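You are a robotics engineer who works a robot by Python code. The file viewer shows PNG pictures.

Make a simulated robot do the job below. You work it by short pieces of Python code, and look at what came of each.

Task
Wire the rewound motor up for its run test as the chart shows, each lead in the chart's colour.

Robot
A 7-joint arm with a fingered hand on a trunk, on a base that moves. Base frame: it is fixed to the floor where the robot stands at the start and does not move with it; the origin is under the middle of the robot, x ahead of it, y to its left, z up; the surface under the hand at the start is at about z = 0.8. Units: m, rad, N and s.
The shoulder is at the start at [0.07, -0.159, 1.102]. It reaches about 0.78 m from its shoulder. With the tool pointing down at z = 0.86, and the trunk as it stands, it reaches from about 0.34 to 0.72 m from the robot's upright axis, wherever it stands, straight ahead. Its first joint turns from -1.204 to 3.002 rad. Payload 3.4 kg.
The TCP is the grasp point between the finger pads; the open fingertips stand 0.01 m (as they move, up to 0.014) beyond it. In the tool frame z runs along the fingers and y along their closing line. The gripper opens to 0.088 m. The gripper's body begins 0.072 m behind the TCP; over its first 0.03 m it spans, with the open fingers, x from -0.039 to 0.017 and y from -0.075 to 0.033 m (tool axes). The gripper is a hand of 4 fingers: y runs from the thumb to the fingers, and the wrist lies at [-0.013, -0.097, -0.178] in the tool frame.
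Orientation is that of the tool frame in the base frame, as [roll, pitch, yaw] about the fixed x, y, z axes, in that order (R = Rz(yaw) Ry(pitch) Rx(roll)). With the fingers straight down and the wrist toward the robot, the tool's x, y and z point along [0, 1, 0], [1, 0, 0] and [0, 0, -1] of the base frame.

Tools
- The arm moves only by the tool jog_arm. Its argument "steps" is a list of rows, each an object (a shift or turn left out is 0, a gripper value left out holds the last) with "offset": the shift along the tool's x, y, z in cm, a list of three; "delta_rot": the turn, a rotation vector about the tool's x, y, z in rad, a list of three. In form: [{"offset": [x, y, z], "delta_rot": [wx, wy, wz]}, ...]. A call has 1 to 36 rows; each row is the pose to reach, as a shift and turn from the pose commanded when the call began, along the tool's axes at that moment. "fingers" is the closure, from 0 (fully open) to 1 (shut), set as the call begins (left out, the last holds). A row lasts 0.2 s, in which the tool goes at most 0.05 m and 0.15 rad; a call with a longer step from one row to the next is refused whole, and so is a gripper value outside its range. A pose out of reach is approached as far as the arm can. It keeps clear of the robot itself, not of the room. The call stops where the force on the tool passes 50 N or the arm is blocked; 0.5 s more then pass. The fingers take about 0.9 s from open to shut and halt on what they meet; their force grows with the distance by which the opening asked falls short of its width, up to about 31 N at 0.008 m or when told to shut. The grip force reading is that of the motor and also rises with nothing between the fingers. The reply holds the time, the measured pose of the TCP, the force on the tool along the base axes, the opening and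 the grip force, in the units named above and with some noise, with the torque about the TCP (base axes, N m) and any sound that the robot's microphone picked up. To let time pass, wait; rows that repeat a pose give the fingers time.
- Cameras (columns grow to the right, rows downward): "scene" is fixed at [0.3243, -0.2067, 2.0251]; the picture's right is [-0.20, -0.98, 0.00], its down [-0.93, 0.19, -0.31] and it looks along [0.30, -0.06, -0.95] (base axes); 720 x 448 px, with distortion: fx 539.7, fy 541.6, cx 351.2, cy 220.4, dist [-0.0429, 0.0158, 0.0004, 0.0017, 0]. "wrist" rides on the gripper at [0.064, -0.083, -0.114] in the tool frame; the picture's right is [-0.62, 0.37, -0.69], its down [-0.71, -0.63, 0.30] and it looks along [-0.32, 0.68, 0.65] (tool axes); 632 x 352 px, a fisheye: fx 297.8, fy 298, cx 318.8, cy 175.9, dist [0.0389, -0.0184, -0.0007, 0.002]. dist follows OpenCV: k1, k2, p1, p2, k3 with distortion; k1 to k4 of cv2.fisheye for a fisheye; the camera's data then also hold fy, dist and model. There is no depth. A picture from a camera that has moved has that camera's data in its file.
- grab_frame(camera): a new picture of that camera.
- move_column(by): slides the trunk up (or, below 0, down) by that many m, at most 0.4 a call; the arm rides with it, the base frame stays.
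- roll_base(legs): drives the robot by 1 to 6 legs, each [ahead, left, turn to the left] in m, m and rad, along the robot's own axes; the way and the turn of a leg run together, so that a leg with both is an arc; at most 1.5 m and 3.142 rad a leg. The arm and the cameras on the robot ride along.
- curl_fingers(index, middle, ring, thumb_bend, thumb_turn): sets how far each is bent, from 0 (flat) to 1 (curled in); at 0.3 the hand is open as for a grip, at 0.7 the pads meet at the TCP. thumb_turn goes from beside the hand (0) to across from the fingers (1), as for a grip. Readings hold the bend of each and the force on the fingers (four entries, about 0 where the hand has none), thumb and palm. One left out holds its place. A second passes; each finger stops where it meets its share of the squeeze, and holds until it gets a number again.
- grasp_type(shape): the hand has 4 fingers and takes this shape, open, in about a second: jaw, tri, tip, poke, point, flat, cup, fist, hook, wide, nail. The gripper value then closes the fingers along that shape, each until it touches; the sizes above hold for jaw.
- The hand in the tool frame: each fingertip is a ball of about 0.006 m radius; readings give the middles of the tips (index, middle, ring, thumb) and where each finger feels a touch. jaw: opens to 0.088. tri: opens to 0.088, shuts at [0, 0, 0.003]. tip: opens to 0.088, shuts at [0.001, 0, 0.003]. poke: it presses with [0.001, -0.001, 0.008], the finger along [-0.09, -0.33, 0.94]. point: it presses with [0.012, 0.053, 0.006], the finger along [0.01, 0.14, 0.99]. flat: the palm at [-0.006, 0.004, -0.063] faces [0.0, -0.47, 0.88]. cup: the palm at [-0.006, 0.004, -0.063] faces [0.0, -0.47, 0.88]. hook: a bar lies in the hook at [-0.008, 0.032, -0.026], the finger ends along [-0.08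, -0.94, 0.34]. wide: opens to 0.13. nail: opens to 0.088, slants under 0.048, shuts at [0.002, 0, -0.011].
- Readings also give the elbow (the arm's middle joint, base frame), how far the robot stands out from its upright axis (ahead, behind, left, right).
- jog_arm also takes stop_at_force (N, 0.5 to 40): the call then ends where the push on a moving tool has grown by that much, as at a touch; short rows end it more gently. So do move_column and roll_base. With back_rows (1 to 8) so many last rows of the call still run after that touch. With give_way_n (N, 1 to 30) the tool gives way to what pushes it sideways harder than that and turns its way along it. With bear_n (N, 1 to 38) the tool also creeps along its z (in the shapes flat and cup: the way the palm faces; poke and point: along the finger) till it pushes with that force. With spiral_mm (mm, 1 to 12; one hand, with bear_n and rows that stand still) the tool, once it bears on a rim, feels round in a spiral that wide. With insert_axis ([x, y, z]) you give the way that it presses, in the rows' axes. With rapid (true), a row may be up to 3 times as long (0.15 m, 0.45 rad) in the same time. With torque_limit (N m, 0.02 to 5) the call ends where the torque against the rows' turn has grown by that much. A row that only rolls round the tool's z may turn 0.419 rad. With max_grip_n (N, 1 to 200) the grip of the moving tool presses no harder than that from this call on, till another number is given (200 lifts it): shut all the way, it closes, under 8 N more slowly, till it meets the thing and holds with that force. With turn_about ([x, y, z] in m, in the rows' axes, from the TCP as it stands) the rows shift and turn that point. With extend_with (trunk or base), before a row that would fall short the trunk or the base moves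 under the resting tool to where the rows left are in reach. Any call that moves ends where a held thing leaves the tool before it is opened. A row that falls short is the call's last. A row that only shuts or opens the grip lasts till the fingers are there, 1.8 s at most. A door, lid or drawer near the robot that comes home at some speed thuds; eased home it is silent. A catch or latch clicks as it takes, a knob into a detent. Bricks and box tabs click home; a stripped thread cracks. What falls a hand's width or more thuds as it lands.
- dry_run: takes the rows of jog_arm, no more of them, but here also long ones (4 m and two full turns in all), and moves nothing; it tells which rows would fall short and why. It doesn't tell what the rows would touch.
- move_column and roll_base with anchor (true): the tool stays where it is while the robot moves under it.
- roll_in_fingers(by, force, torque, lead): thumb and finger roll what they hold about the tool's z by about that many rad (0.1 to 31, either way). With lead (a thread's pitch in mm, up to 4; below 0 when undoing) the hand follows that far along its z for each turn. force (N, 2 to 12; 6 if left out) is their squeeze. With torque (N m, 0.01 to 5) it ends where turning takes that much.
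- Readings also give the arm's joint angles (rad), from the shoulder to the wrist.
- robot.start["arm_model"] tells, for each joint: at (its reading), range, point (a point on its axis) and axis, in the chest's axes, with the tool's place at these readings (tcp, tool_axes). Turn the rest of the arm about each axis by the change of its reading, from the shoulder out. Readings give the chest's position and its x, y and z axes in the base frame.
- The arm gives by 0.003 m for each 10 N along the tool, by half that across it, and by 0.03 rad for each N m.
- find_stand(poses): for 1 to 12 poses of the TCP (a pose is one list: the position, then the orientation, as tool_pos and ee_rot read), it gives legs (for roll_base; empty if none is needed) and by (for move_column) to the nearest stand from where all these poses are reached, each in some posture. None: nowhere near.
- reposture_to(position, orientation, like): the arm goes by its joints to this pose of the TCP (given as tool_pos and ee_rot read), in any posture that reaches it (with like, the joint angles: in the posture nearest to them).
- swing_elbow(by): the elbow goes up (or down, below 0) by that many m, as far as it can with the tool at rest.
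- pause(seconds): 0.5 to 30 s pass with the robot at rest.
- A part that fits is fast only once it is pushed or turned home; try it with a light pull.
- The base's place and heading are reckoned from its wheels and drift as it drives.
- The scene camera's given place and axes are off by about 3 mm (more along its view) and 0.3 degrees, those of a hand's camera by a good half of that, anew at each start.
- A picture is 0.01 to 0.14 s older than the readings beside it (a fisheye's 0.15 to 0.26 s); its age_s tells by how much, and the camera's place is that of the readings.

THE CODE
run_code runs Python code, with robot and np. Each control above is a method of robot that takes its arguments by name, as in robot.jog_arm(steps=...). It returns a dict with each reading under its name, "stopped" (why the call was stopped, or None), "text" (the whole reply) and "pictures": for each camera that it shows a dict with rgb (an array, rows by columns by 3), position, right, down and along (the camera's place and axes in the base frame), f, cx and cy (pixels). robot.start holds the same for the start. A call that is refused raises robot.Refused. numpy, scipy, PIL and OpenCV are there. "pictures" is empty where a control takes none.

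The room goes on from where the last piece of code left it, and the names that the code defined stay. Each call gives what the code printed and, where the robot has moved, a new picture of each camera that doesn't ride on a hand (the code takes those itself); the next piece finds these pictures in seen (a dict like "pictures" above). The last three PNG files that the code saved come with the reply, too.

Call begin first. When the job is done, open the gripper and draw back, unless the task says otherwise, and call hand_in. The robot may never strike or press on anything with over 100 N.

Request:
begin()

```text
The code runs in /workdir/runs/start0.
t: 0.0
tool_pos: [0.4507, 0.0805, 1.1827]
ee_rot: [-3.14, -0.002, 1.569]
contact_force: [0.0, 0.2, -0.3]
moment: [-0.02, -0.01, -0.01]
opening: 0.0875
gripper_force: 0.1
shape: jaw
bend: [0.3, 0.3, 0.3, 0.3, 0.97]
finger forces: [0.0, 0.0, 0.0, 0.1, 0.0, 0.1]
fingertips: [[0.0049, 0.0491, 0.0024], [-0.009, 0.0498, 0.0028], [-0.023, 0.0505, 0.0005], [0.0, -0.0496, 0.0011]]
joint angles: [2.539, 0.239, 1.295, 1.569, 1.89, 1.384, -1.883]
elbow: [0.2344, -0.1957, 1.3283]
trunk travel left (down, up): [-0.725, 0.115]
robot x, y, heading: [0.0004, -0.0001, -0.002]
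stands out: [0.515, 0.225, 0.226, 0.264]
chest position: [0.0009, -0.0005, 1.1018]
chest axes: [[1.0, 0.0, -0.0005], [0.0, 1.0, 0.0006], [0.0005, -0.0006, 1.0]]
at 0 s; pictures: scene
```

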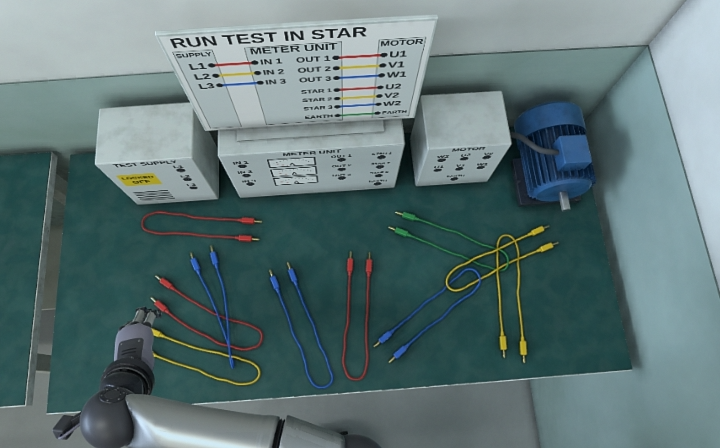

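```python
import pprint
from PIL import Image
print({k:v for k,v in robot.start.items() if k not in ('pictures','text')})
for k,p in robot.start['pictures'].items():
    print(k,{a:b for a,b in p.items() if a!='rgb'})
im=robot.start['pictures']['scene']['rgb']
Image.fromarray(im).resize((2160,1344),Image.LANCZOS).save('s.png')
r=robot.grab_frame(camera='wrist')
print(r.keys()); print(r['text'])
p=r['pictures']['wrist'];print({a:b for a,b in p.items() if a!='rgb'})
Image.fromarray(p['rgb']).resize((1264,704),Image.LANCZOS).save('w.png')
```

```text
{'stopped': None, 't': 0.0, 'tool_pos': [0.4507, 0.0805, 1.1827], 'ee_rot': [-3.14, -0.002, 1.569], 'contact_force': [0.0, 0.2, -0.3], 'moment': [-0.02, -0.01, -0.01], 'opening': 0.0875, 'gripper_force': 0.1, 'shape': 'jaw', 'bend': [0.3, 0.3, 0.3, 0.3, 0.97], 'finger forces': [0.0, 0.0, 0.0, 0.1, 0.0, 0.1], 'fingertips': [[0.0049, 0.0491, 0.0024], [-0.009, 0.0498, 0.0028], [-0.023, 0.0505, 0.0005], [0.0, -0.0496, 0.0011]], 'joint angles': [2.539, 0.239, 1.295, 1.569, 1.89, 1.384, -1.883], 'elbow': [0.2344, -0.1957, 1.3283], 'trunk travel left (down, up)': [-0.725, 0.115], 'robot x, y, heading': [0.0004, -0.0001, -0.002], 'stands out': [0.515, 0.225, 0.226, 0.264], 'chest position': [0.0009, -0.0005, 1.1018], 'chest axes': [[1.0, 0.0, -0.0005], [0.0, 1.0, 0.0006], [0.0005, -0.0006, 1.0]], 'arm_model': {'at': [2.54015, 0.23894, 1.29451, 1.56905, 1.89019, 1.38405, -1.88408], 'range': [[-1.15192, 2.96706], [-0.40143, 2.56563], [-2.56563, 2.56563], [0.03491, 2.51327], [-2.86234, 2.86234], [-2.00713, 2.00713], [-3.00197, 3.00197]], 'point': [[0.0695, -0.0915, 0.0004], [0.0695, -0.1582, 0.0004], [0.1156, -0.178, 0.0677], [0.2333, -0.1975, 0.2255], [0.2821, -0.1169, 0.2516], [0.3526, 0.0688, 0.2585], [0.3858, 0.0688, 0.2146]], 'axis':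 [[0.0, -1.0, 0.0006], [0.8248, -0.0003, -0.5654], [0.5494, -0.2362, 0.8015], [-0.757, 0.2653, 0.5971], [0.3546, 0.9344, 0.0344], [-0.7588, 0.3091, -0.5734], [0.6027, -0.0006, -0.7979]], 'slides': [False, False, False, False, False, False, False], 'tcp': [0.4497, 0.0813, 0.0808], 'tool_axes': [[0.0012, 1.0, 0.0001], [1.0, -0.0012, 0.0011], [0.0011, 0.0001, -1.0]]}}
scene {'position': array([ 0.3243, -0.2067,  2.0251]), 'right': array([-0.1987, -0.9801,  0.    ]), 'down': array([-0.9327,  0.1891, -0.3072]), 'along': array([ 0.301 , -0.061 , -0.9517]), 'f': 539.7, 'cx': 351.2, 'cy': 220.4, 'fy': 541.6, 'dist': array([-0.0429,  0.0158,  0.0004,  0.0017,  0.    ]), 'model': 'radial', 'age_s': 0.037}
wrist {'position': array([0.367 , 0.1446, 1.2964]), 'right': array([ 0.3678, -0.6215,  0.6918]), 'down': array([-0.6318, -0.7128, -0.3045]), 'along': array([ 0.6823, -0.325 , -0.6548]), 'f': 297.8, 'cx': 318.8, 'cy': 175.9, 'fy': 298.0, 'dist': array([ 0.0389, -0.0184, -0.0007,  0.002 ]), 'model': 'fisheye', 'age_s': 0.173}
dict_keys(['stopped', 'text', 'taken', 'pictures'])
taken
{'position': array([0.367 , 0.1446, 1.2964]), 'right': array([ 0.3678, -0.6215,  0.6918]), 'down': array([-0.6318, -0.7128, -0.3045]), 'along': array([ 0.6823, -0.325 , -0.6548]), 'f': 297.8, 'cx': 318.8, 'cy': 175.9, 'fy': 298.0, 'dist': array([ 0.0389, -0.0184, -0.0007,  0.002 ]), 'model': 'fisheye', 'age_s': 0.173}
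at 0 s; pictures: w.png
```

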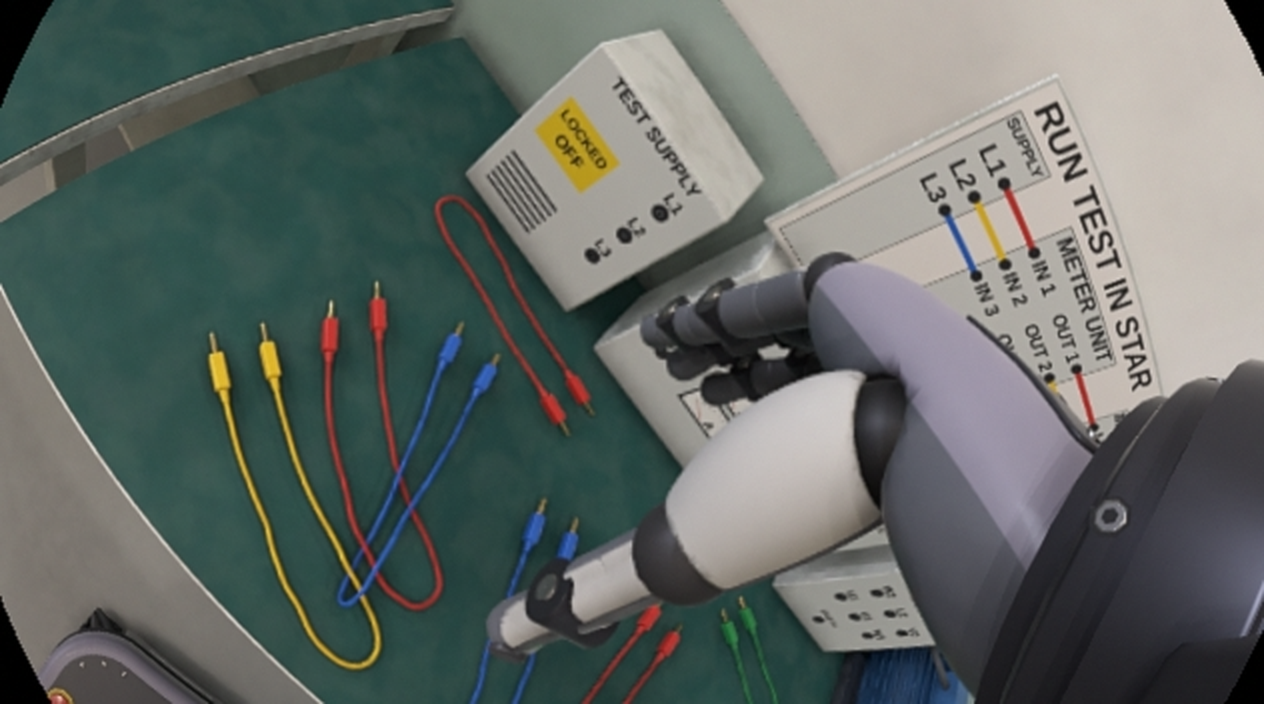

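View /workdir/runs/start0/s.png

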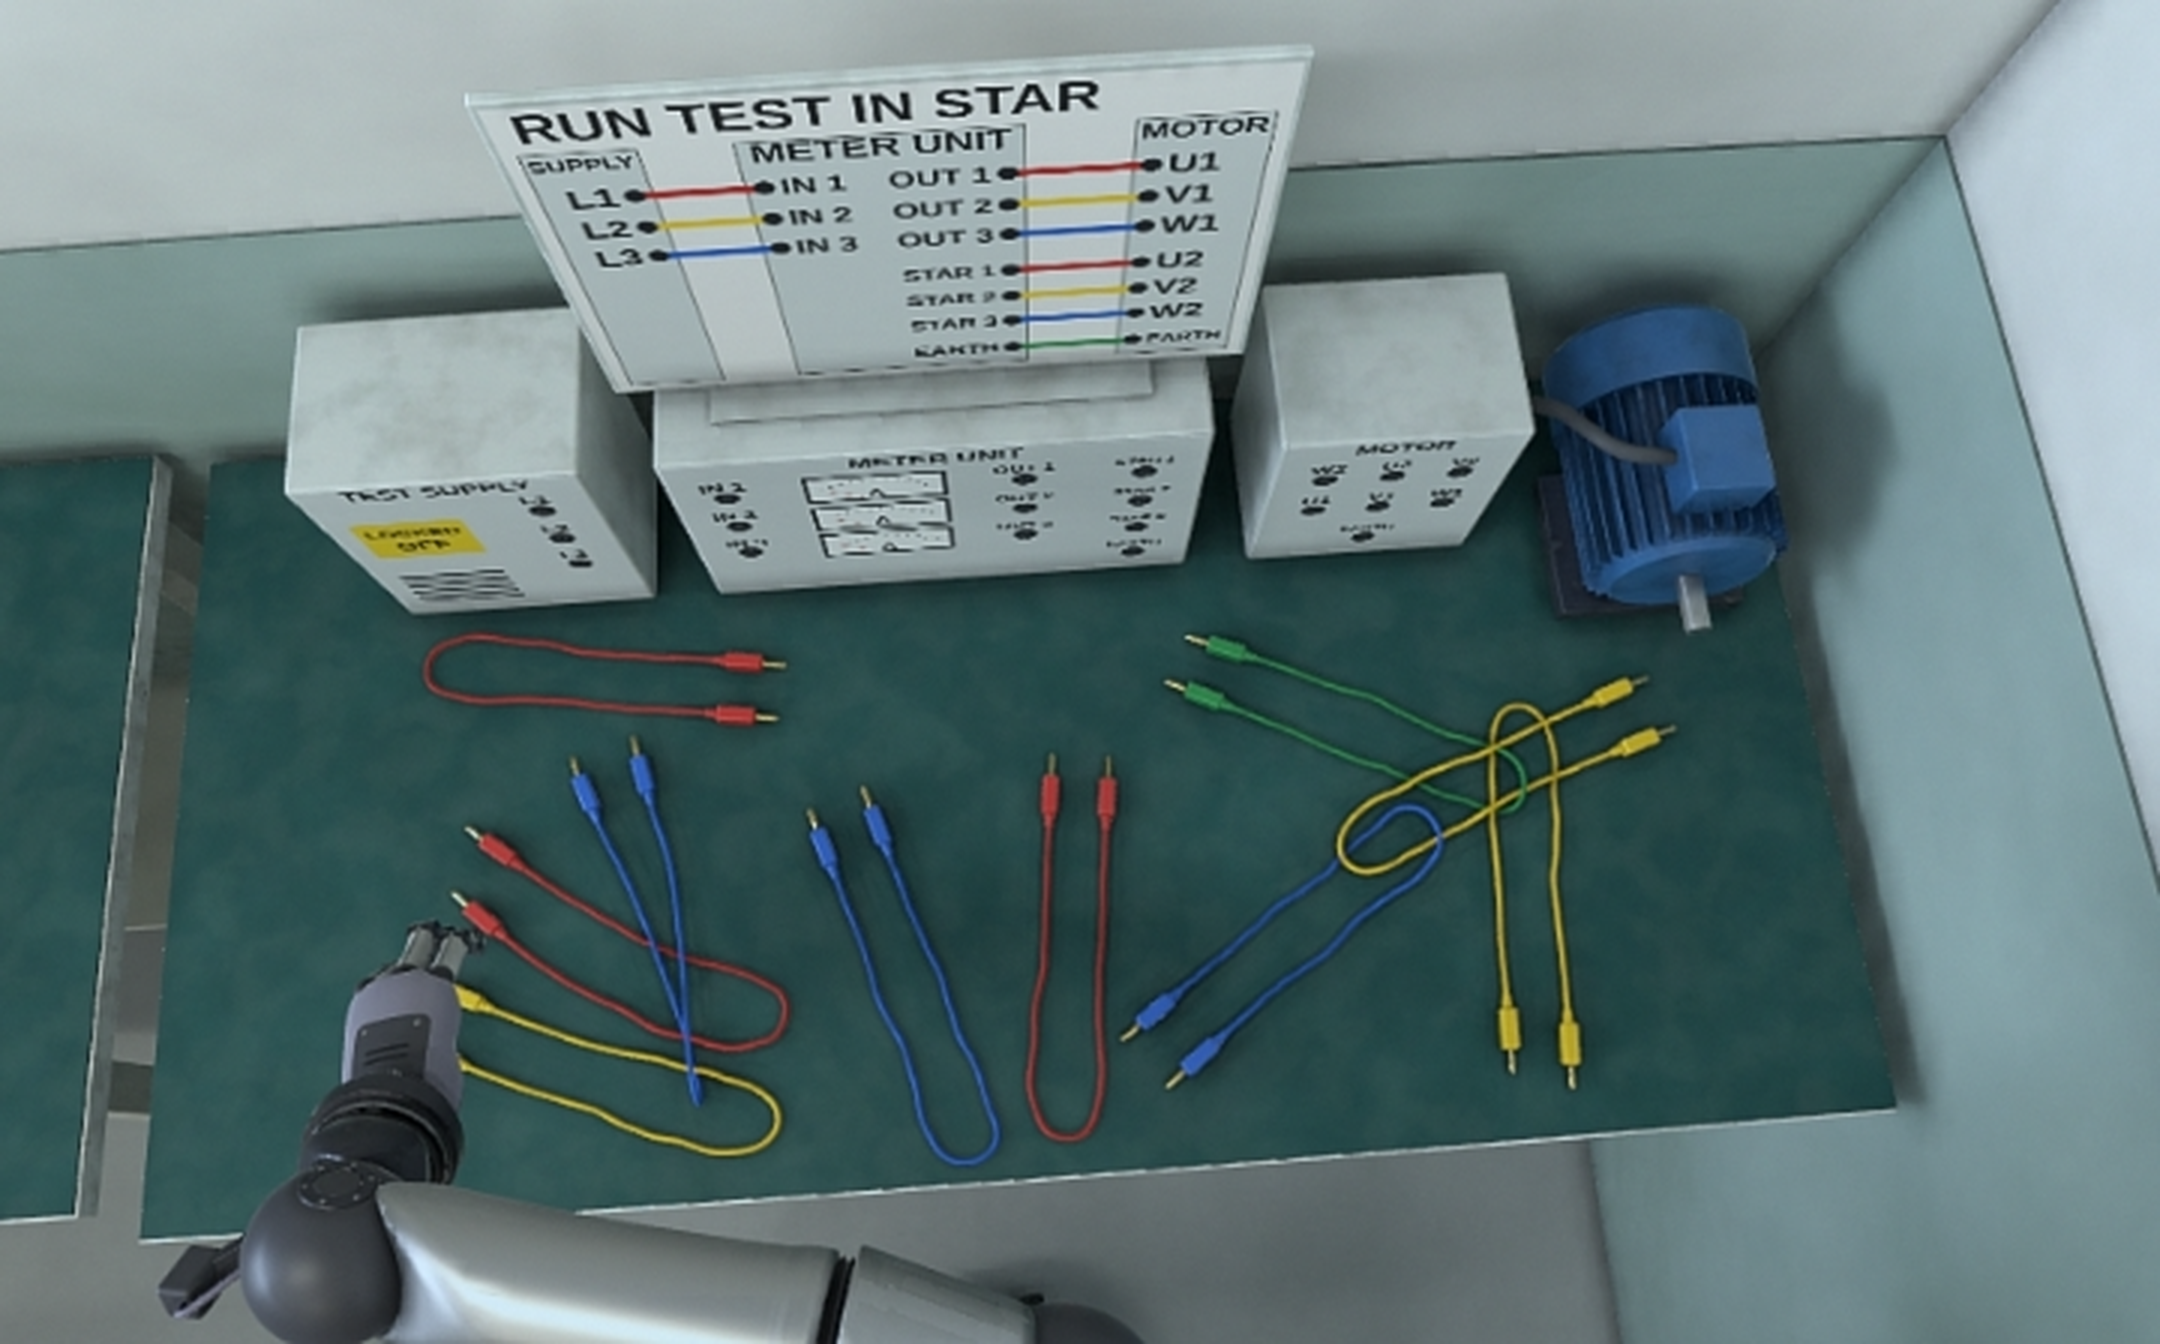

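```python
import cv2, time
from scipy.spatial.transform import Rotation as Rot
np.set_printoptions(precision=4,suppress=True,linewidth=160)
def Kof(p): return np.array([[p['f'],0,p['cx']],[0,p.get('fy',p['f']),p['cy']],[0,0,1.]])
def Rcam(p):
    M=np.array([p['right'],p['down'],p['along']]).T
    u,s,vt=np.linalg.svd(M); return u@vt
def ray(p,uv):
    uv=np.array(uv,float).reshape(-1,1,2)
    if p['model']=='fisheye':
        x=(uv[:,0,0]-p['cx'])/p['f']; y=(uv[:,0,1]-p['cy'])/p['fy']
        td=np.hypot(x,y); th=td.copy(); k=p['dist']
        for i in range(20):
            th=td/(1+k[0]*th**2+k[1]*th**4+k[2]*th**6+k[3]*th**8)
        s=np.sin(th)/np.maximum(td,1e-9)
        d=np.c_[x*s,y*s,np.cos(th)]
    else:
        n=cv2.undistortPoints(uv,Kof(p),np.array(p['dist'])).reshape(-1,2)
        d=np.c_[n,np.ones(len(n))]
    d=d@Rcam(p).T
    d/=np.linalg.norm(d,axis=1)[:,None]
    return d[0] if len(d)==1 else d
def proj(p,P):
    P=np.array(P,float); sh=P.shape[:-1]; P=P.reshape(-1,3)
    c=(P-p['position'])@Rcam(p)
    if p['model']=='fisheye':
        r=np.hypot(c[:,0],c[:,1]); th=np.arctan2(r,c[:,2]); k=p['dist']
        td=th*(1+k[0]*th**2+k[1]*th**4+k[2]*th**6+k[3]*th**8)
        uv=np.c_[p['cx']+p['f']*td*c[:,0]/np.maximum(r,1e-9),p['cy']+p['fy']*td*c[:,1]/np.maximum(r,1e-9)]
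    else:
        x=c[:,0]/c[:,2];y=c[:,1]/c[:,2];r2=x*x+y*y;k1,k2,p1,p2,k3=p['dist']
        rad=1+k1*r2+k2*r2**2+k3*r2**3
        xd=x*rad+2*p1*x*y+p2*(r2+2*x*x); yd=y*rad+p1*(r2+2*y*y)+2*p2*x*y
        uv=np.c_[p['cx']+p['f']*xd,p['cy']+p['fy']*yd]
    return uv.reshape(sh+(2,))
def onz(p,uv,z):
    d=ray(p,uv); o=p['position']
    if d.ndim==1: return o+d*(z-o[2])/d[2]
    return o+d*((z-o[2])/d[:,2])[:,None]
def onplane(p,uv,p0,n):
    d=ray(p,uv); o=p['position']
    return o+d*np.dot(np.array(p0)-o,n)/np.dot(d,n)
def tri(obs):
    A=np.zeros((3,3));b=np.zeros(3)
    for p,uv in obs:
        d=ray(p,uv);M=np.eye(3)-np.outer(d,d);A+=M;b+=M@p['position']
    X=np.linalg.solve(A,b)
    return X,[np.round(proj(p,X)-uv,1) for p,uv in obs]
S0=robot.start['pictures']['scene'];W0=robot.start['pictures']['wrist']
def s3(u,v): return np.array([(u+.5)/3-.5,(v+.5)/3-.5])
def w2(u,v): return np.array([(u+.5)/2-.5,(v+.5)/2-.5])
pts=dict(tFL=(140,1240),tFR=(1895,1108),tBL=(212,465),supL=(412,613),supR=(657,596),metL=(720,593),metR=(1184,562),motL=(1248,558),motR=(1463,545),
 rA1tip=(785,665),rA1b=(722,661),rA2tip=(777,718),rAloop=(427,675),rCtip=(1052,756),rC2tip=(1108,758),rCloop=(1065,1140))
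for k,v in pts.items(): print(k,onz(S0,s3(*v),0.8))
for n,a,b in [('L1',(542,510),(660,213)),('L2',(562,538),(625,235)),('L3',(580,563),(593,256)),('supL',(412,613),(467,176)),('supR',(657,596),(568,310)),('supTR',(575,471),(763,179)),('supTL',(286,492),(603,44)),('rA1tip',(785,665),(592,414)),('rB',(466,827),(377,283)),('earth',(1362,537),(818,620))]:
    print(n,tri([(S0,s3(*a)),(W0,w2(*b))]))
print(robot.start['arm_model'])
```

```text
tFL [0.4141 0.4527 0.8   ]
tFR [ 0.2513 -0.824   0.8   ]
tBL [1.0224 0.3738 0.8   ]
supL [0.8562 0.2166 0.8   ]
supR [0.8307 0.0188 0.8   ]
metL [ 0.823  -0.0317  0.8   ]
metR [ 0.7744 -0.405   0.8   ]
motL [ 0.7675 -0.4568  0.8   ]
motR [ 0.7438 -0.6315  0.8   ]
rA1tip [ 0.7522 -0.0744  0.8   ]
rA1b [ 0.7655 -0.0255  0.8   ]
rA2tip [ 0.7102 -0.0617  0.8   ]
rAloop [0.8011 0.2087 0.8   ]
rCtip [ 0.6371 -0.268   0.8   ]
rC2tip [ 0.6268 -0.3105  0.8   ]
rCloop [ 0.3532 -0.2201  0.8   ]
L1 (array([0.8262, 0.0505, 0.9967]), [array([1.5, 0.7]), array([-0.1, -1.8])])
L2 (array([0.8244, 0.0505, 0.9502]), [array([1.3, 0.6]), array([-0. , -1.6])])
L3 (array([0.8234, 0.0504, 0.9028]), [array([1.4, 0.7]), array([-0. , -1.7])])
supL (array([0.8421, 0.2021, 0.8251]), [array([2.5, 0.8]), array([-0.3, -2.7])])
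supR (array([0.8193, 0.0131, 0.8249]), [array([0.5, 0.3]), array([ 0. , -0.6])])
supTR (array([0.8094, 0.0178, 1.0975]), [array([-7.3, -2.6]), array([0.7, 8.5])])
supTL (array([0.8497, 0.2036, 1.0475]), [array([2.2, 0.3]), array([-0.5, -2.2])])
rA1tip (array([ 0.7421, -0.0779,  0.8257]), [array([0.4, 0.4]), array([ 0.1, -0.6])])
rB (array([0.6587, 0.1739, 0.8356]), [array([1.6, 0.9]), array([ 0. , -2.3])])
earth (array([ 0.7483, -0.538 ,  0.8512]), [array([0., 0.]), array([ 0., -0.])])
{'at': [2.54015, 0.23894, 1.29451, 1.56905, 1.89019, 1.38405, -1.88408], 'range': [[-1.15192, 2.96706], [-0.40143, 2.56563], [-2.56563, 2.56563], [0.03491, 2.51327], [-2.86234, 2.86234], [-2.00713, 2.00713], [-3.00197, 3.00197]], 'point': [[0.0695, -0.0915, 0.0004], [0.0695, -0.1582, 0.0004], [0.1156, -0.178, 0.0677], [0.2333, -0.1975, 0.2255], [0.2821, -0.1169, 0.2516], [0.3526, 0.0688, 0.2585], [0.3858, 0.0688, 0.2146]], 'axis': [[0.0, -1.0, 0.0006], [0.8248, -0.0003, -0.5654], [0.5494, -0.2362, 0.8015], [-0.757, 0.2653, 0.5971], [0.3546, 0.9344, 0.0344], [-0.7588, 0.3091, -0.5734], [0.6027, -0.0006, -0.7979]], 'slides': [False, False, False, False, False, False, False], 'tcp': [0.4497, 0.0813, 0.0808], 'tool_axes': [[0.0012, 1.0, 0.0001], [1.0, -0.0012, 0.0011], [0.0011, 0.0001, -1.0]]}
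at 0 s; pictures: none, as the robot has not moved
```

```python
import pickle
AM=robot.start['arm_model']
q_at=np.array(AM['at']); QR=np.array(AM['range']); JP=np.array(AM['point']); JA=np.array(AM['axis']); JA/=np.linalg.norm(JA,axis=1)[:,None]
def orth(M):
    u,s,vt=np.linalg.svd(M); return u@vt
T0=np.eye(4);T0[:3,:3]=orth(np.array(AM['tool_axes']).T);T0[:3,3]=AM['tcp']
def rv(v): return Rot.from_rotvec(v).as_matrix()
def eul(e): return Rot.from_euler('xyz',e).as_matrix()
def toeul(R): return Rot.from_matrix(R).as_euler('xyz')
def logR(R): return Rot.from_matrix(R).as_rotvec()
def rodr(a,t):
    K=np.array([[0,-a[2],a[1]],[a[2],0,-a[0]],[-a[1],a[0],0]]); return np.eye(3)+np.sin(t)*K+(1-np.cos(t))*K@K
def fk(q):
    R=np.eye(3);t=np.zeros(3);P=[];A=[]
    for i in range(7):
        P.append(R@JP[i]+t);A.append(R@JA[i])
        Ri=rodr(JA[i],q[i]-q_at[i]); t=t+R@(JP[i]-Ri@JP[i]); R=R@Ri
    return R@T0[:3,3]+t,R@T0[:3,:3],np.array(P),np.array(A)
ST={'r':robot.start}
LOG=[]
def upd(r):
    if 'tool_pos' in r: ST['r']=r; LOG.append({k:v for k,v in r.items() if k not in('pictures','text')})
    return r
def cur():
    r=ST['r']; return np.array(r['tool_pos']),eul(r['ee_rot'])
def brief(r=None):
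    r=r or ST['r']
    print('t',r['t'],'stop',r['stopped'],'pos',r['tool_pos'],'rot',r['ee_rot'],'F',r['contact_force'],'open',r['opening'],'gf',r['gripper_force'],'q',np.round(r['joint angles'],2))
def rows_to(way,step=0.04,astep=0.12,ease=True):
    p0,R0=cur(); rows=[]; pa,Ra=p0,R0
    for (p,R) in way:
        p=np.array(p,float); R=Ra if R is None else R
        w=logR(Ra.T@R); n=max(1,int(np.ceil(max(np.linalg.norm(p-pa)/step,np.linalg.norm(w)/astep))))
        for i in range(1,n+1):
            s=i/n; pi=pa+(p-pa)*s; Ri=Ra@rv(w*s)
            rows.append((pi,Ri))
        pa,Ra=p,R
    return rows
def mkrows(rows):
    p0,R0=cur()
    return [{'offset':[float(x) for x in R0.T@(p-p0)*100],'delta_rot':[float(x) for x in logR(R0.T@R)]} for p,R in rows]
def path(way,step=0.04,astep=0.12,hold=0,**kw):
    rows=rows_to(way,step,astep); rows+= [rows[-1]]*hold
    while rows:
        p0,R0=cur(); n=min(36,len(rows))
        for i in range(n):
            if np.linalg.norm(logR(R0.T@rows[i][1]))>2.8: n=i;break
        r=upd(robot.jog_arm(steps=mkrows(rows[:n]),**kw)); rows=rows[n:]
        if r['stopped']: print('STOPPED:',r['stopped']); break
    return r
def goto(p,R=None,**kw): return path([(p,R)],**kw)
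def dry(way,step=0.04,astep=0.12):
    r=robot.dry_run(steps=mkrows(way)); return r['text']
PICS=[]
def snap(cam='wrist'):
    p=robot.grab_frame(camera=cam)['pictures'][cam]
    p=dict(p); p['tool']=cur(); p['base']=ST['r']['robot x, y, heading']; p['id']=len(PICS); p['tips']=ST['r']['fingertips']; PICS.append(p); return p
def save(p,name,sc=2,box=None):
    im=Image.fromarray(p['rgb'] if isinstance(p,dict) else p)
    if box is not None: im=im.crop([int(b) for b in box])
    im.resize((int(im.width*sc),int(im.height*sc)),Image.BICUBIC).save(name)
for sh in ['tip','nail','tri']:
    r=upd(robot.grasp_type(shape=sh)); print(sh,r['fingertips'],r['bend'],r['opening'])
    for f in (0.6,0.85,1.0):
        r=upd(robot.jog_arm(steps=[{'offset':[0,0,0]}]*3,fingers=f)); print('  ',f,r['fingertips'],r['bend'],r['opening'],r['gripper_force'])
        if f==0.85: save(snap(),'w_%s.png'%sh)
print(r['text'])
```

```text
tip [[0.0012, 0.0493, 0.0017], [-0.0076, -0.003, -0.0354], [-0.0207, -0.0054, -0.0431], [0.0, -0.0496, 0.0011]] [0.31, 0.9, 0.93, 0.33, 0.97] 0.088
   0.6 [[-0.0003, 0.0238, 0.0034], [-0.0066, -0.0033, -0.0391], [-0.0215, -0.0062, -0.0474], [0.0001, -0.0247, 0.0019]] [0.54, 0.93, 0.95, 0.54, 1.0] 0.0352 0.0
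   0.85 [[0.0011, 0.012, 0.0028], [-0.0072, -0.0025, -0.0395], [-0.0209, -0.007, -0.046], [0.0002, -0.0124, 0.003]] [0.64, 0.93, 0.95, 0.66, 1.0] 0.0125 0.1
   1.0 [[0.0069, -0.0218, -0.0111], [-0.0069, 0.0, -0.0442], [-0.0208, -0.0064, -0.0499], [-0.0023, 0.0122, -0.0061]] [0.81, 0.96, 0.98, 0.75, 1.0] 0.0 30.7
nail [[-0.0003, 0.0464, 0.0025], [-0.0081, -0.0021, -0.0401], [-0.0219, -0.0057, -0.0473], [-0.0012, -0.0449, 0.0031]] [0.33, 0.93, 0.95, 0.33, 0.99] 0.08
   0.6 [[0.0009, 0.0222, -0.0101], [-0.0085, -0.0028, -0.0406], [-0.0219, -0.0057, -0.0473], [0.0011, -0.0238, -0.0118]] [0.63, 0.93, 0.95, 0.43, 1.0] 0.0342 0.1
   0.85 [[0.0027, 0.0121, -0.0108], [-0.0069, -0.0034, -0.0392], [-0.0203, -0.0064, -0.0448], [0.0021, -0.013, -0.0116]] [0.73, 0.93, 0.95, 0.5, 1.0] 0.0123 0.1
   1.0 [[0.0039, 0.0031, -0.0108], [-0.0069, -0.0033, -0.044], [-0.021, -0.0062, -0.0499], [0.0014, -0.0041, -0.0113]] [0.76, 0.97, 0.98, 0.56, 1.0] 0.0002 31.1
tri [[0.0055, 0.048, 0.0028], [-0.0084, 0.0416, 0.0037], [-0.0209, -0.0059, -0.0462], [0.0012, -0.0461, 0.0013]] [0.33, 0.37, 0.95, 0.35, 0.99] 0.0766
   0.6 [[0.0069, 0.0228, 0.0028], [-0.007, 0.0234, 0.0034], [-0.0208, -0.0059, -0.0465], [-0.0004, -0.0249, 0.0017]] [0.54, 0.55, 0.95, 0.55, 1.0] 0.0347 0.0
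   0.85 [[0.0065, 0.0122, 0.0026], [-0.0071, 0.0126, 0.0024], [-0.0208, -0.0065, -0.0467], [0.0, -0.0127, 0.0021]] [0.64, 0.64, 0.95, 0.64, 1.0] 0.0134 0.1
   1.0 [[0.0069, -0.0008, 0.0019], [-0.0082, 0.0006, 0.0017], [-0.0208, -0.0062, -0.0511], [-0.0002, 0.0017, -0.0006]] [0.72, 0.72, 0.98, 0.76, 1.0] 0.0 30.9
t: 19.4
tool_pos: [0.4504, 0.0806, 1.1836]
ee_rot: [-3.14, -0.002, 1.569]
contact_force: [0.9, -0.1, 0.2]
mean force: [-0.26, 0.09, -0.08]
moment: [-0.02, 0.01, 0.0]
opening: 0.0
gripper_force: 30.9
shape: tri
bend: [0.72, 0.72, 0.98, 0.76, 1.0]
finger forces: [0.1, 0.1, 0.0, 0.1, 0.0, 0.0]
fingertips: [[0.0069, -0.0008, 0.0019], [-0.0082, 0.0006, 0.0017], [-0.0208, -0.0062, -0.0511], [-0.0002, 0.0017, -0.0006]]
joint angles: [2.541, 0.237, 1.297, 1.569, 1.892, 1.386, -1.883]
elbow: [0.2325, -0.1988, 1.3306]
joints allow a turn about the tool's z of: [1.222, -1.047]
trunk travel left (down, up): [-0.725, 0.115]
robot x, y, heading: [0.0004, -0.0001, -0.002]
stands out: [0.486, 0.225, 0.226, 0.264]
chest position: [0.0009, -0.0005, 1.1018]
chest axes: [[1.0, 0.0, -0.0004], [0.0, 1.0, 0.0006], [0.0004, -0.0006, 1.0]]
at 20 s; pictures: scene, w_tip.png, w_nail.png, w_tri.png
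```

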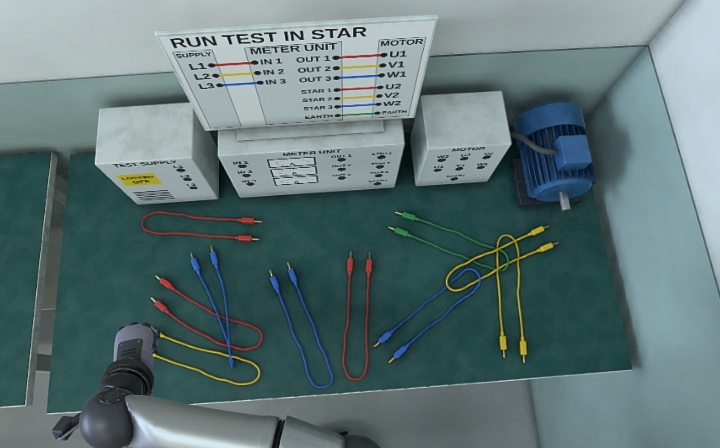

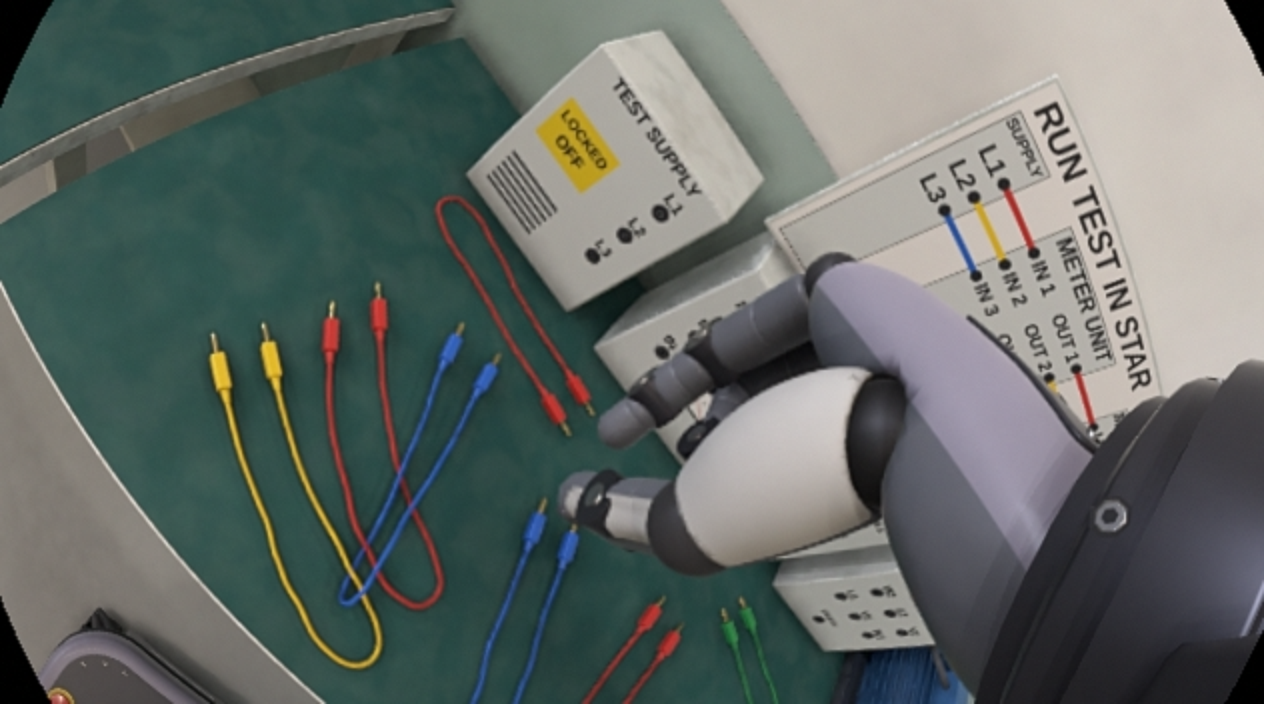

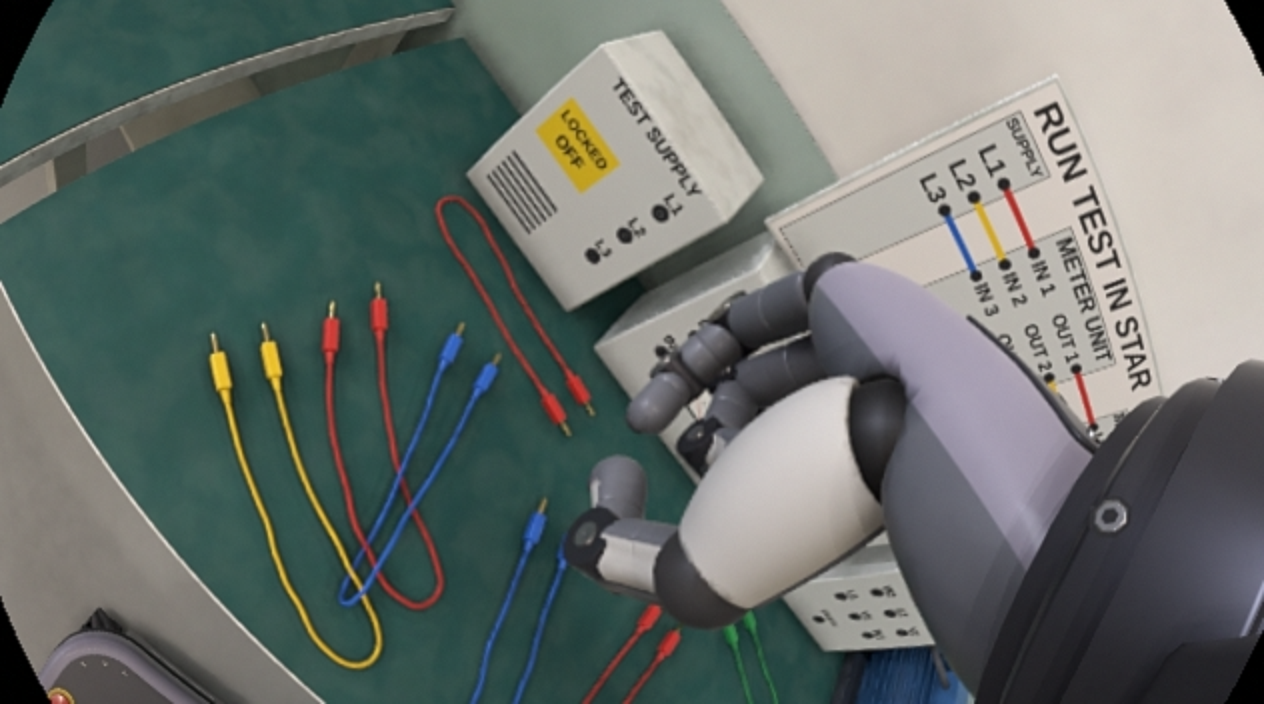

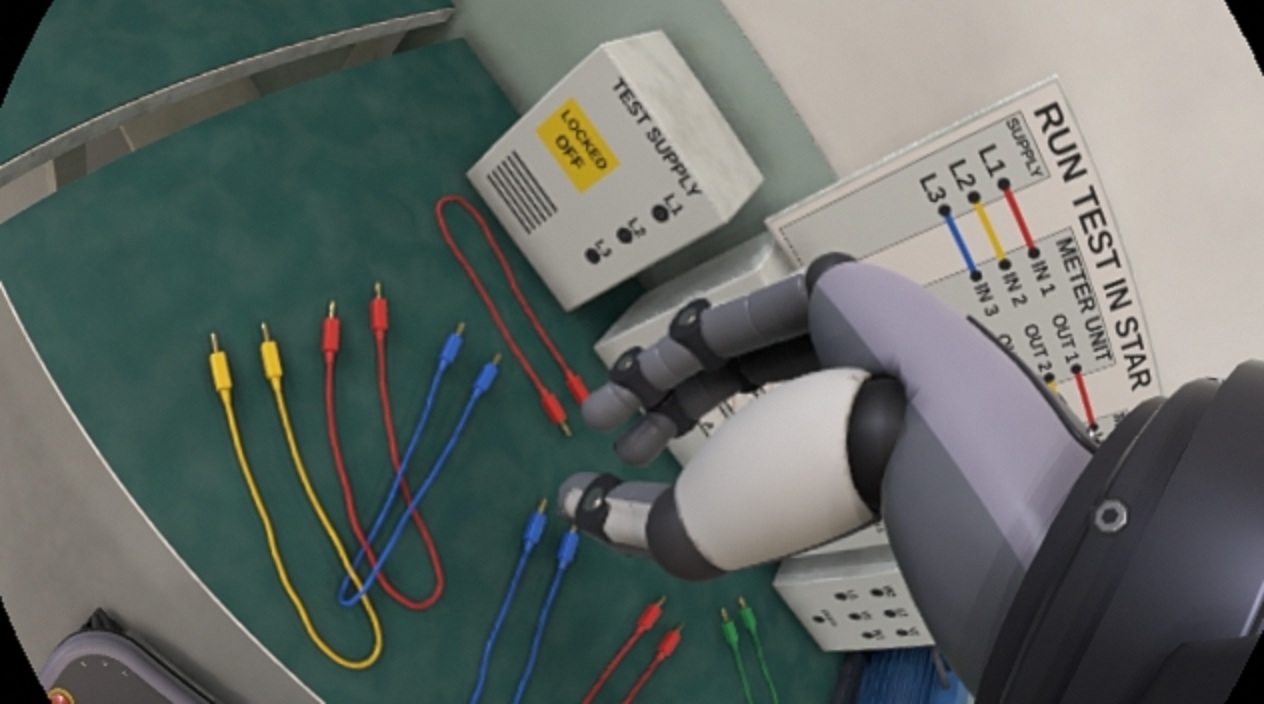

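```python
r=upd(robot.jog_arm(steps=[{'offset':[0,0,0]}]*3,fingers=0.6))
def chest():
    r=ST['r']; return np.array(r['chest position']),orth(np.array(r['chest axes']).T)
QM=QR.mean(1);QH=(QR[:,1]-QR[:,0])/2
def ik1(p,R,q,it=80,center=0.0):
    q=np.array(q,float)
    for k in range(it):
        pp,RR,P,A=fk(q)
        e=np.r_[p-pp,0.3*logR(R@RR.T)]
        J=np.r_[np.cross(A,pp-P).T,0.3*A.T]
        Ji=J.T@np.linalg.inv(J@J.T+1e-4*np.eye(6))
        dq=Ji@e
        if center and k<it-10:
            g=-((q-QM)/QH)**5; dq+=center*(np.eye(7)-Ji@J)@g
        m=np.abs(dq).max()
        if m>0.4:dq*=0.4/m
        q=np.clip(q+dq,QR[:,0]+0.02,QR[:,1]-0.02)
        if np.linalg.norm(e)<2e-4 and (not center or k>it-10): break
    return q,np.linalg.norm(e)
def ikall(p,R,ch=None,n=12,seed=0):
    c,Rc=ch or chest(); pl=Rc.T@(np.array(p)-c); Rl=Rc.T@R
    rng=np.random.default_rng(seed); out=[]
    for i in range(n):
        q0=np.array(ST['r']['joint angles']) if i==0 else rng.uniform(QR[:,0],QR[:,1])
        q,e=ik1(pl,Rl,q0,center=0.3)
        if e<1e-3:
            P=fk(q)[2]; out.append((np.min(np.minimum(q-QR[:,0],QR[:,1]-q)),q,c+Rc@P[3]))
    return out
def Rgrip(d,a,roll=0):
    # plug direction d (unit, world) lies along tool (cos a,0,sin a); roll about d
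    d=np.array(d,float);d/=np.linalg.norm(d); dn=np.array([0,0,-1.]);dn=dn-d*(dn@d);dn/=np.linalg.norm(dn)
    R=np.c_[d,np.cross(dn,d),dn]
    return rv(d*roll)@R@rv([0,a,0])
NP=np.array([0.992,-0.126,0]);NP/=np.linalg.norm(NP)
R=Rgrip(NP,np.radians(30));print(R,R.T@NP)
for name,p,R in [('pickC',(0.60,-0.26,0.83),Rgrip(NP,0)),('pickC30',(0.60,-0.26,0.83),Rgrip(NP,.52)),('out',(0.76,-0.28,0.95),Rgrip(NP,.52)),('outB',(0.76,-0.28,0.95),Rgrip(NP,np.pi-.52)@np.eye(3))]:
    o=ikall(p,R); print(name,len(o))
    for m,q,el in sorted(o,key=lambda x:-x[0])[:6]: print('  ',round(m,2),np.round(q,2),np.round(el,2))
```

```text
[[ 0.8591 -0.126   0.496 ]
 [-0.1091 -0.992  -0.063 ]
 [ 0.5     0.     -0.866 ]] [0.866 0.    0.5  ]
pickC 7
   0.59 [ 1.76  0.31  0.65  0.92  1.74  1.41 -0.92] [ 0.34 -0.23  1.13]
   0.57 [ 1.75  0.32  0.7   0.92  1.7   1.43 -0.92] [ 0.34 -0.23  1.13]
   0.56 [ 1.74  0.33  0.72  0.92  1.67  1.44 -0.92] [ 0.34 -0.23  1.13]
   0.56 [ 1.74  0.34  0.74  0.92  1.66  1.45 -0.92] [ 0.34 -0.23  1.13]
   0.54 [ 1.73  0.35  0.77  0.92  1.63  1.47 -0.92] [ 0.34 -0.24  1.12]
   0.46 [ 1.66  0.4   0.96  0.92  1.46  1.55 -0.92] [ 0.34 -0.25  1.11]
pickC30 6
   0.82 [ 1.92  0.45  0.56  1.48  1.24  1.19 -0.12] [ 0.32 -0.27  1.17]
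   0.81 [ 1.94  0.41  0.51  1.48  1.28  1.15 -0.1 ] [ 0.32 -0.26  1.17]
   0.76 [ 1.87  0.51  0.66  1.48  1.17  1.25 -0.15] [ 0.32 -0.28  1.16]
   0.66 [ 1.78  0.59  0.83  1.48  1.06  1.35 -0.2 ] [ 0.31 -0.3   1.13]
   0.54 [ 1.63  0.68  1.07  1.48  0.91  1.47 -0.28] [ 0.3  -0.31  1.1 ]
   0.39 [ 2.06 -0.01  0.01  1.48  1.75  0.73 -0.08] [ 0.33 -0.15  1.21]
out 0
outB 0
at 23 s; pictures: scene
```

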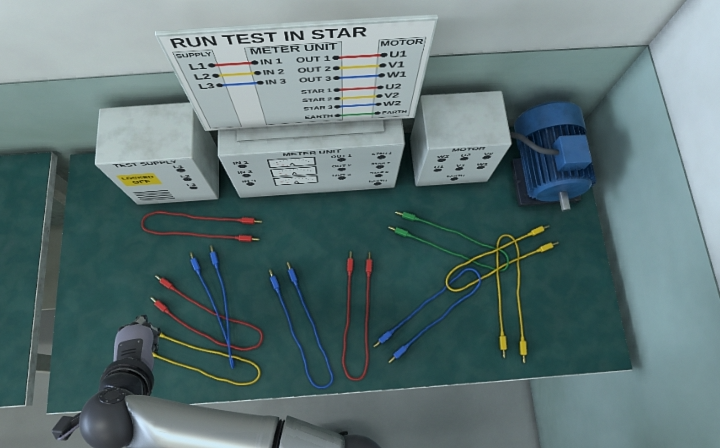

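```python
R30=Rgrip(NP,.52)
print(dry([((0.55,-0.15,1.05),Rgrip(NP,0.2)),((0.60,-0.28,0.95),R30)]))
r=path([((0.55,-0.15,1.05),Rgrip(NP,0.2)),((0.60,-0.28,0.95),R30)],hold=2);brief()
p=snap();save(p,'w1.png')
r=goto((0.60,-0.28,0.875),R30,hold=2);brief()
p=snap();save(p,'w2.png')
print(r['text'])
```

```text
every row is in reach
fingertips at the last pose, as now bent (base frame): [[0.606, -0.304, 0.95], [0.593, -0.302, 0.944], [0.561, -0.269, 0.979], [0.605, -0.256, 0.947]]
t 27.7 stop None pos [0.6025, -0.2797, 0.9506] rot [-3.142, -0.525, -0.129] F [-0.2, -0.5, 0.2] open 0.0326 gf 0.1 q [ 2.26  0.47  0.47  1.57  1.44  1.21 -0.33]
t 29.5 stop None pos [0.5953, -0.2821, 0.8754] rot [-3.14, -0.518, -0.125] F [0.3, 0.5, 0.7] open 0.0326 gf 0.0 q [ 2.11  0.45  0.43  1.56  1.34  1.12 -0.18]
t: 29.5
tool_pos: [0.5953, -0.2821, 0.8754]
ee_rot: [-3.14, -0.518, -0.125]
contact_force: [0.3, 0.5, 0.7]
mean force: [0.17, -0.14, -0.42]
moment: [0.01, 0.01, 0.01]
opening: 0.0326
gripper_force: 0.0
shape: tri
bend: [0.54, 0.54, 0.95, 0.55, 1.0]
finger forces: [0.0, 0.1, 0.1, 0.1, 0.0, 0.1]
fingertips: [[0.0075, 0.0232, 0.0044], [-0.0071, 0.0227, 0.0039], [-0.0212, -0.0058, -0.0458], [-0.0001, -0.0253, 0.0034]]
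joint angles: [2.107, 0.45, 0.433, 1.564, 1.34, 1.124, -0.178]
elbow: [0.3064, -0.2682, 1.2107]
joints allow a turn about the tool's z of: [4.538, -2.269]
trunk travel left (down, up): [-0.725, 0.115]
robot x, y, heading: [0.0004, -0.0001, -0.002]
stands out: [0.621, 0.225, 0.226, 0.343]
chest position: [-0.0, -0.0008, 1.1021]
chest axes: [[1.0, 0.0, -0.0009], [0.0, 1.0, 0.0012], [0.0009, -0.0012, 1.0]]
at 29 s; pictures: scene, w1.png, w2.png
```

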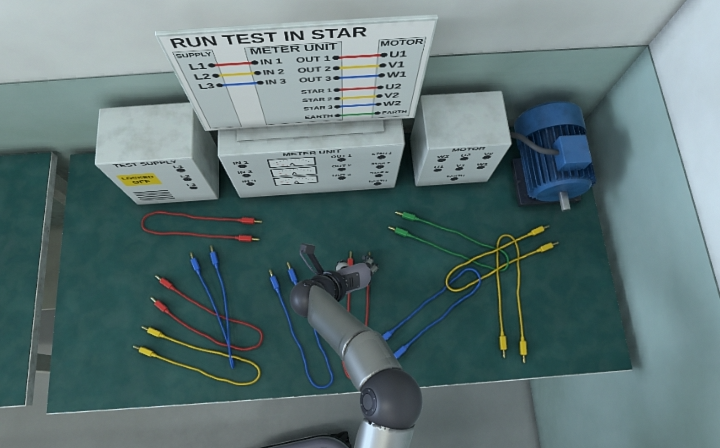

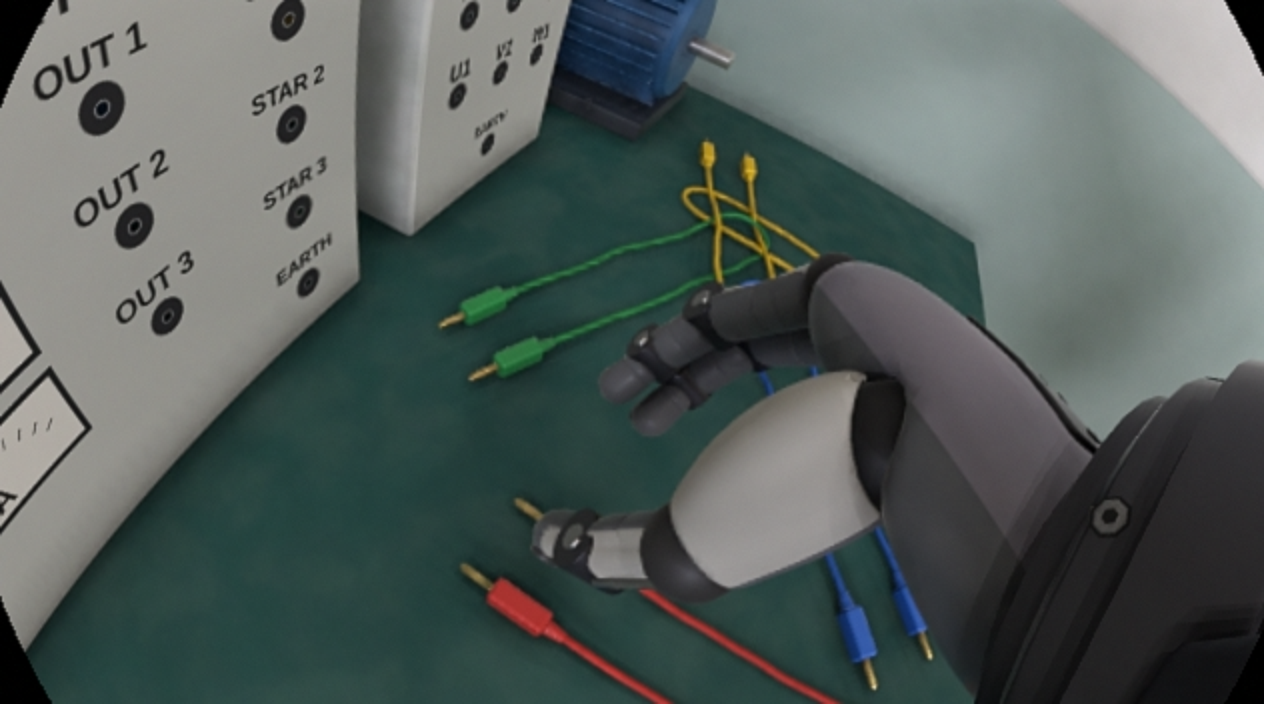

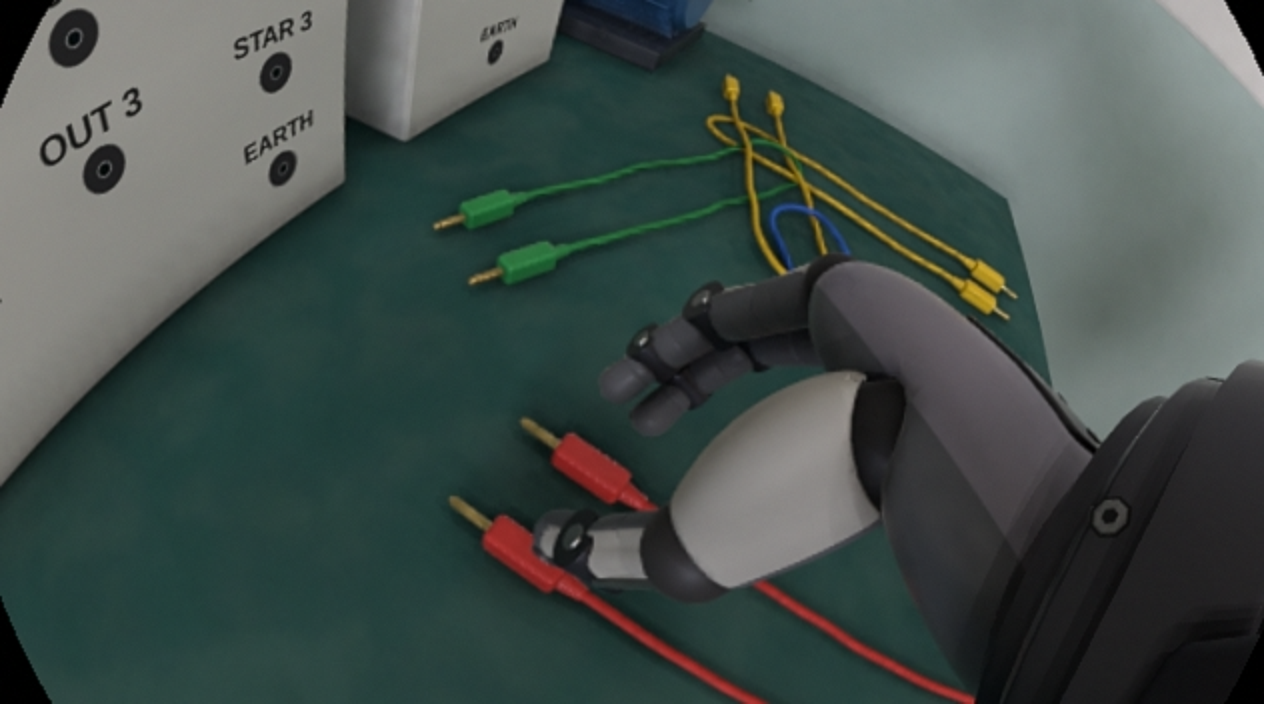

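```python
save(PICS[-1],'c1.png',7,(205,190,345,310))
save(PICS[-1],'c2.png',7,(0,0,170,110))
for i in range(5):
    r=upd(robot.pause(seconds=0.5)); print(r['tool_pos'],r['ee_rot'],r['joint angles'],r['chest position'],r['contact_force'],r.get('mean force'))
    c,Rc=chest(); pp,RR,_,_=fk(r['joint angles']); print('   fk',c+Rc@pp,toeul(Rc@RR))
for p in PICS[-2:]:
    t,R=p['tool']; print(R.T@(p['position']-t),(R.T@Rcam(p)).T.ravel())
p=snap();t,R=p['tool']; print(R.T@(p['position']-t),(R.T@Rcam(p)).T.ravel(),p['position'])
p=snap();t,R=p['tool']; print(R.T@(p['position']-t),(R.T@Rcam(p)).T.ravel(),p['position'])
```

```text
[0.5953, -0.2821, 0.8755] [-3.14, -0.517, -0.125] [2.107, 0.45, 0.433, 1.564, 1.34, 1.124, -0.178] [-0.0, -0.0008, 1.1021] [-0.2, 0.4, 0.0] [0.45, -0.2, 0.19]
   fk [ 0.5951 -0.2808  0.8762] [-3.1405 -0.5189 -0.1238]
[0.5953, -0.2821, 0.8755] [-3.14, -0.517, -0.125] [2.107, 0.45, 0.433, 1.564, 1.34, 1.124, -0.178] [-0.0, -0.0008, 1.1021] [-0.4, -0.3, -1.2] [-0.27, -0.13, 0.07]
   fk [ 0.5951 -0.2808  0.8762] [-3.1405 -0.5189 -0.1238]
[0.5953, -0.2821, 0.8755] [-3.14, -0.517, -0.125] [2.107, 0.45, 0.433, 1.564, 1.34, 1.124, -0.178] [-0.0, -0.0008, 1.1021] [-0.4, 0.1, 0.2] [-0.72, -0.09, 0.6]
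   fk [ 0.5951 -0.2808  0.8762] [-3.1405 -0.5189 -0.1238]
[0.5953, -0.2821, 0.8755] [-3.14, -0.517, -0.125] [2.107, 0.45, 0.433, 1.564, 1.34, 1.124, -0.178] [-0.0, -0.0008, 1.1021] [0.1, 0.6, -0.1] [-0.19, -0.18, 0.01]
   fk [ 0.5951 -0.2808  0.8762] [-3.1405 -0.5189 -0.1238]
[0.5953, -0.2821, 0.8755] [-3.14, -0.517, -0.125] [2.107, 0.45, 0.433, 1.564, 1.34, 1.124, -0.178] [-0.0, -0.0008, 1.1021] [-0.3, -0.4, -0.4] [0.37, 0.05, -0.36]
   fk [ 0.5951 -0.2808  0.8762] [-3.1405 -0.5189 -0.1238]
[ 0.0623 -0.0838 -0.1143] [-0.6181  0.3701 -0.6935 -0.7158 -0.6296  0.302  -0.3249  0.683   0.6542]
[ 0.0651 -0.0831 -0.1137] [-0.6192  0.3683 -0.6935 -0.7148 -0.63    0.3036 -0.3251  0.6837  0.6534]
[ 0.0649 -0.083  -0.1137] [-0.6199  0.3682 -0.6929 -0.7144 -0.6301  0.3043 -0.3246  0.6837  0.6536] [ 0.6058 -0.1999  1.0066]
[ 0.0649 -0.083  -0.1137] [-0.6199  0.3682 -0.6929 -0.7144 -0.6301  0.3043 -0.3246  0.6837  0.6536] [ 0.6058 -0.1999  1.0066]
at 32 s; pictures: scene, c1.png, c2.png
```

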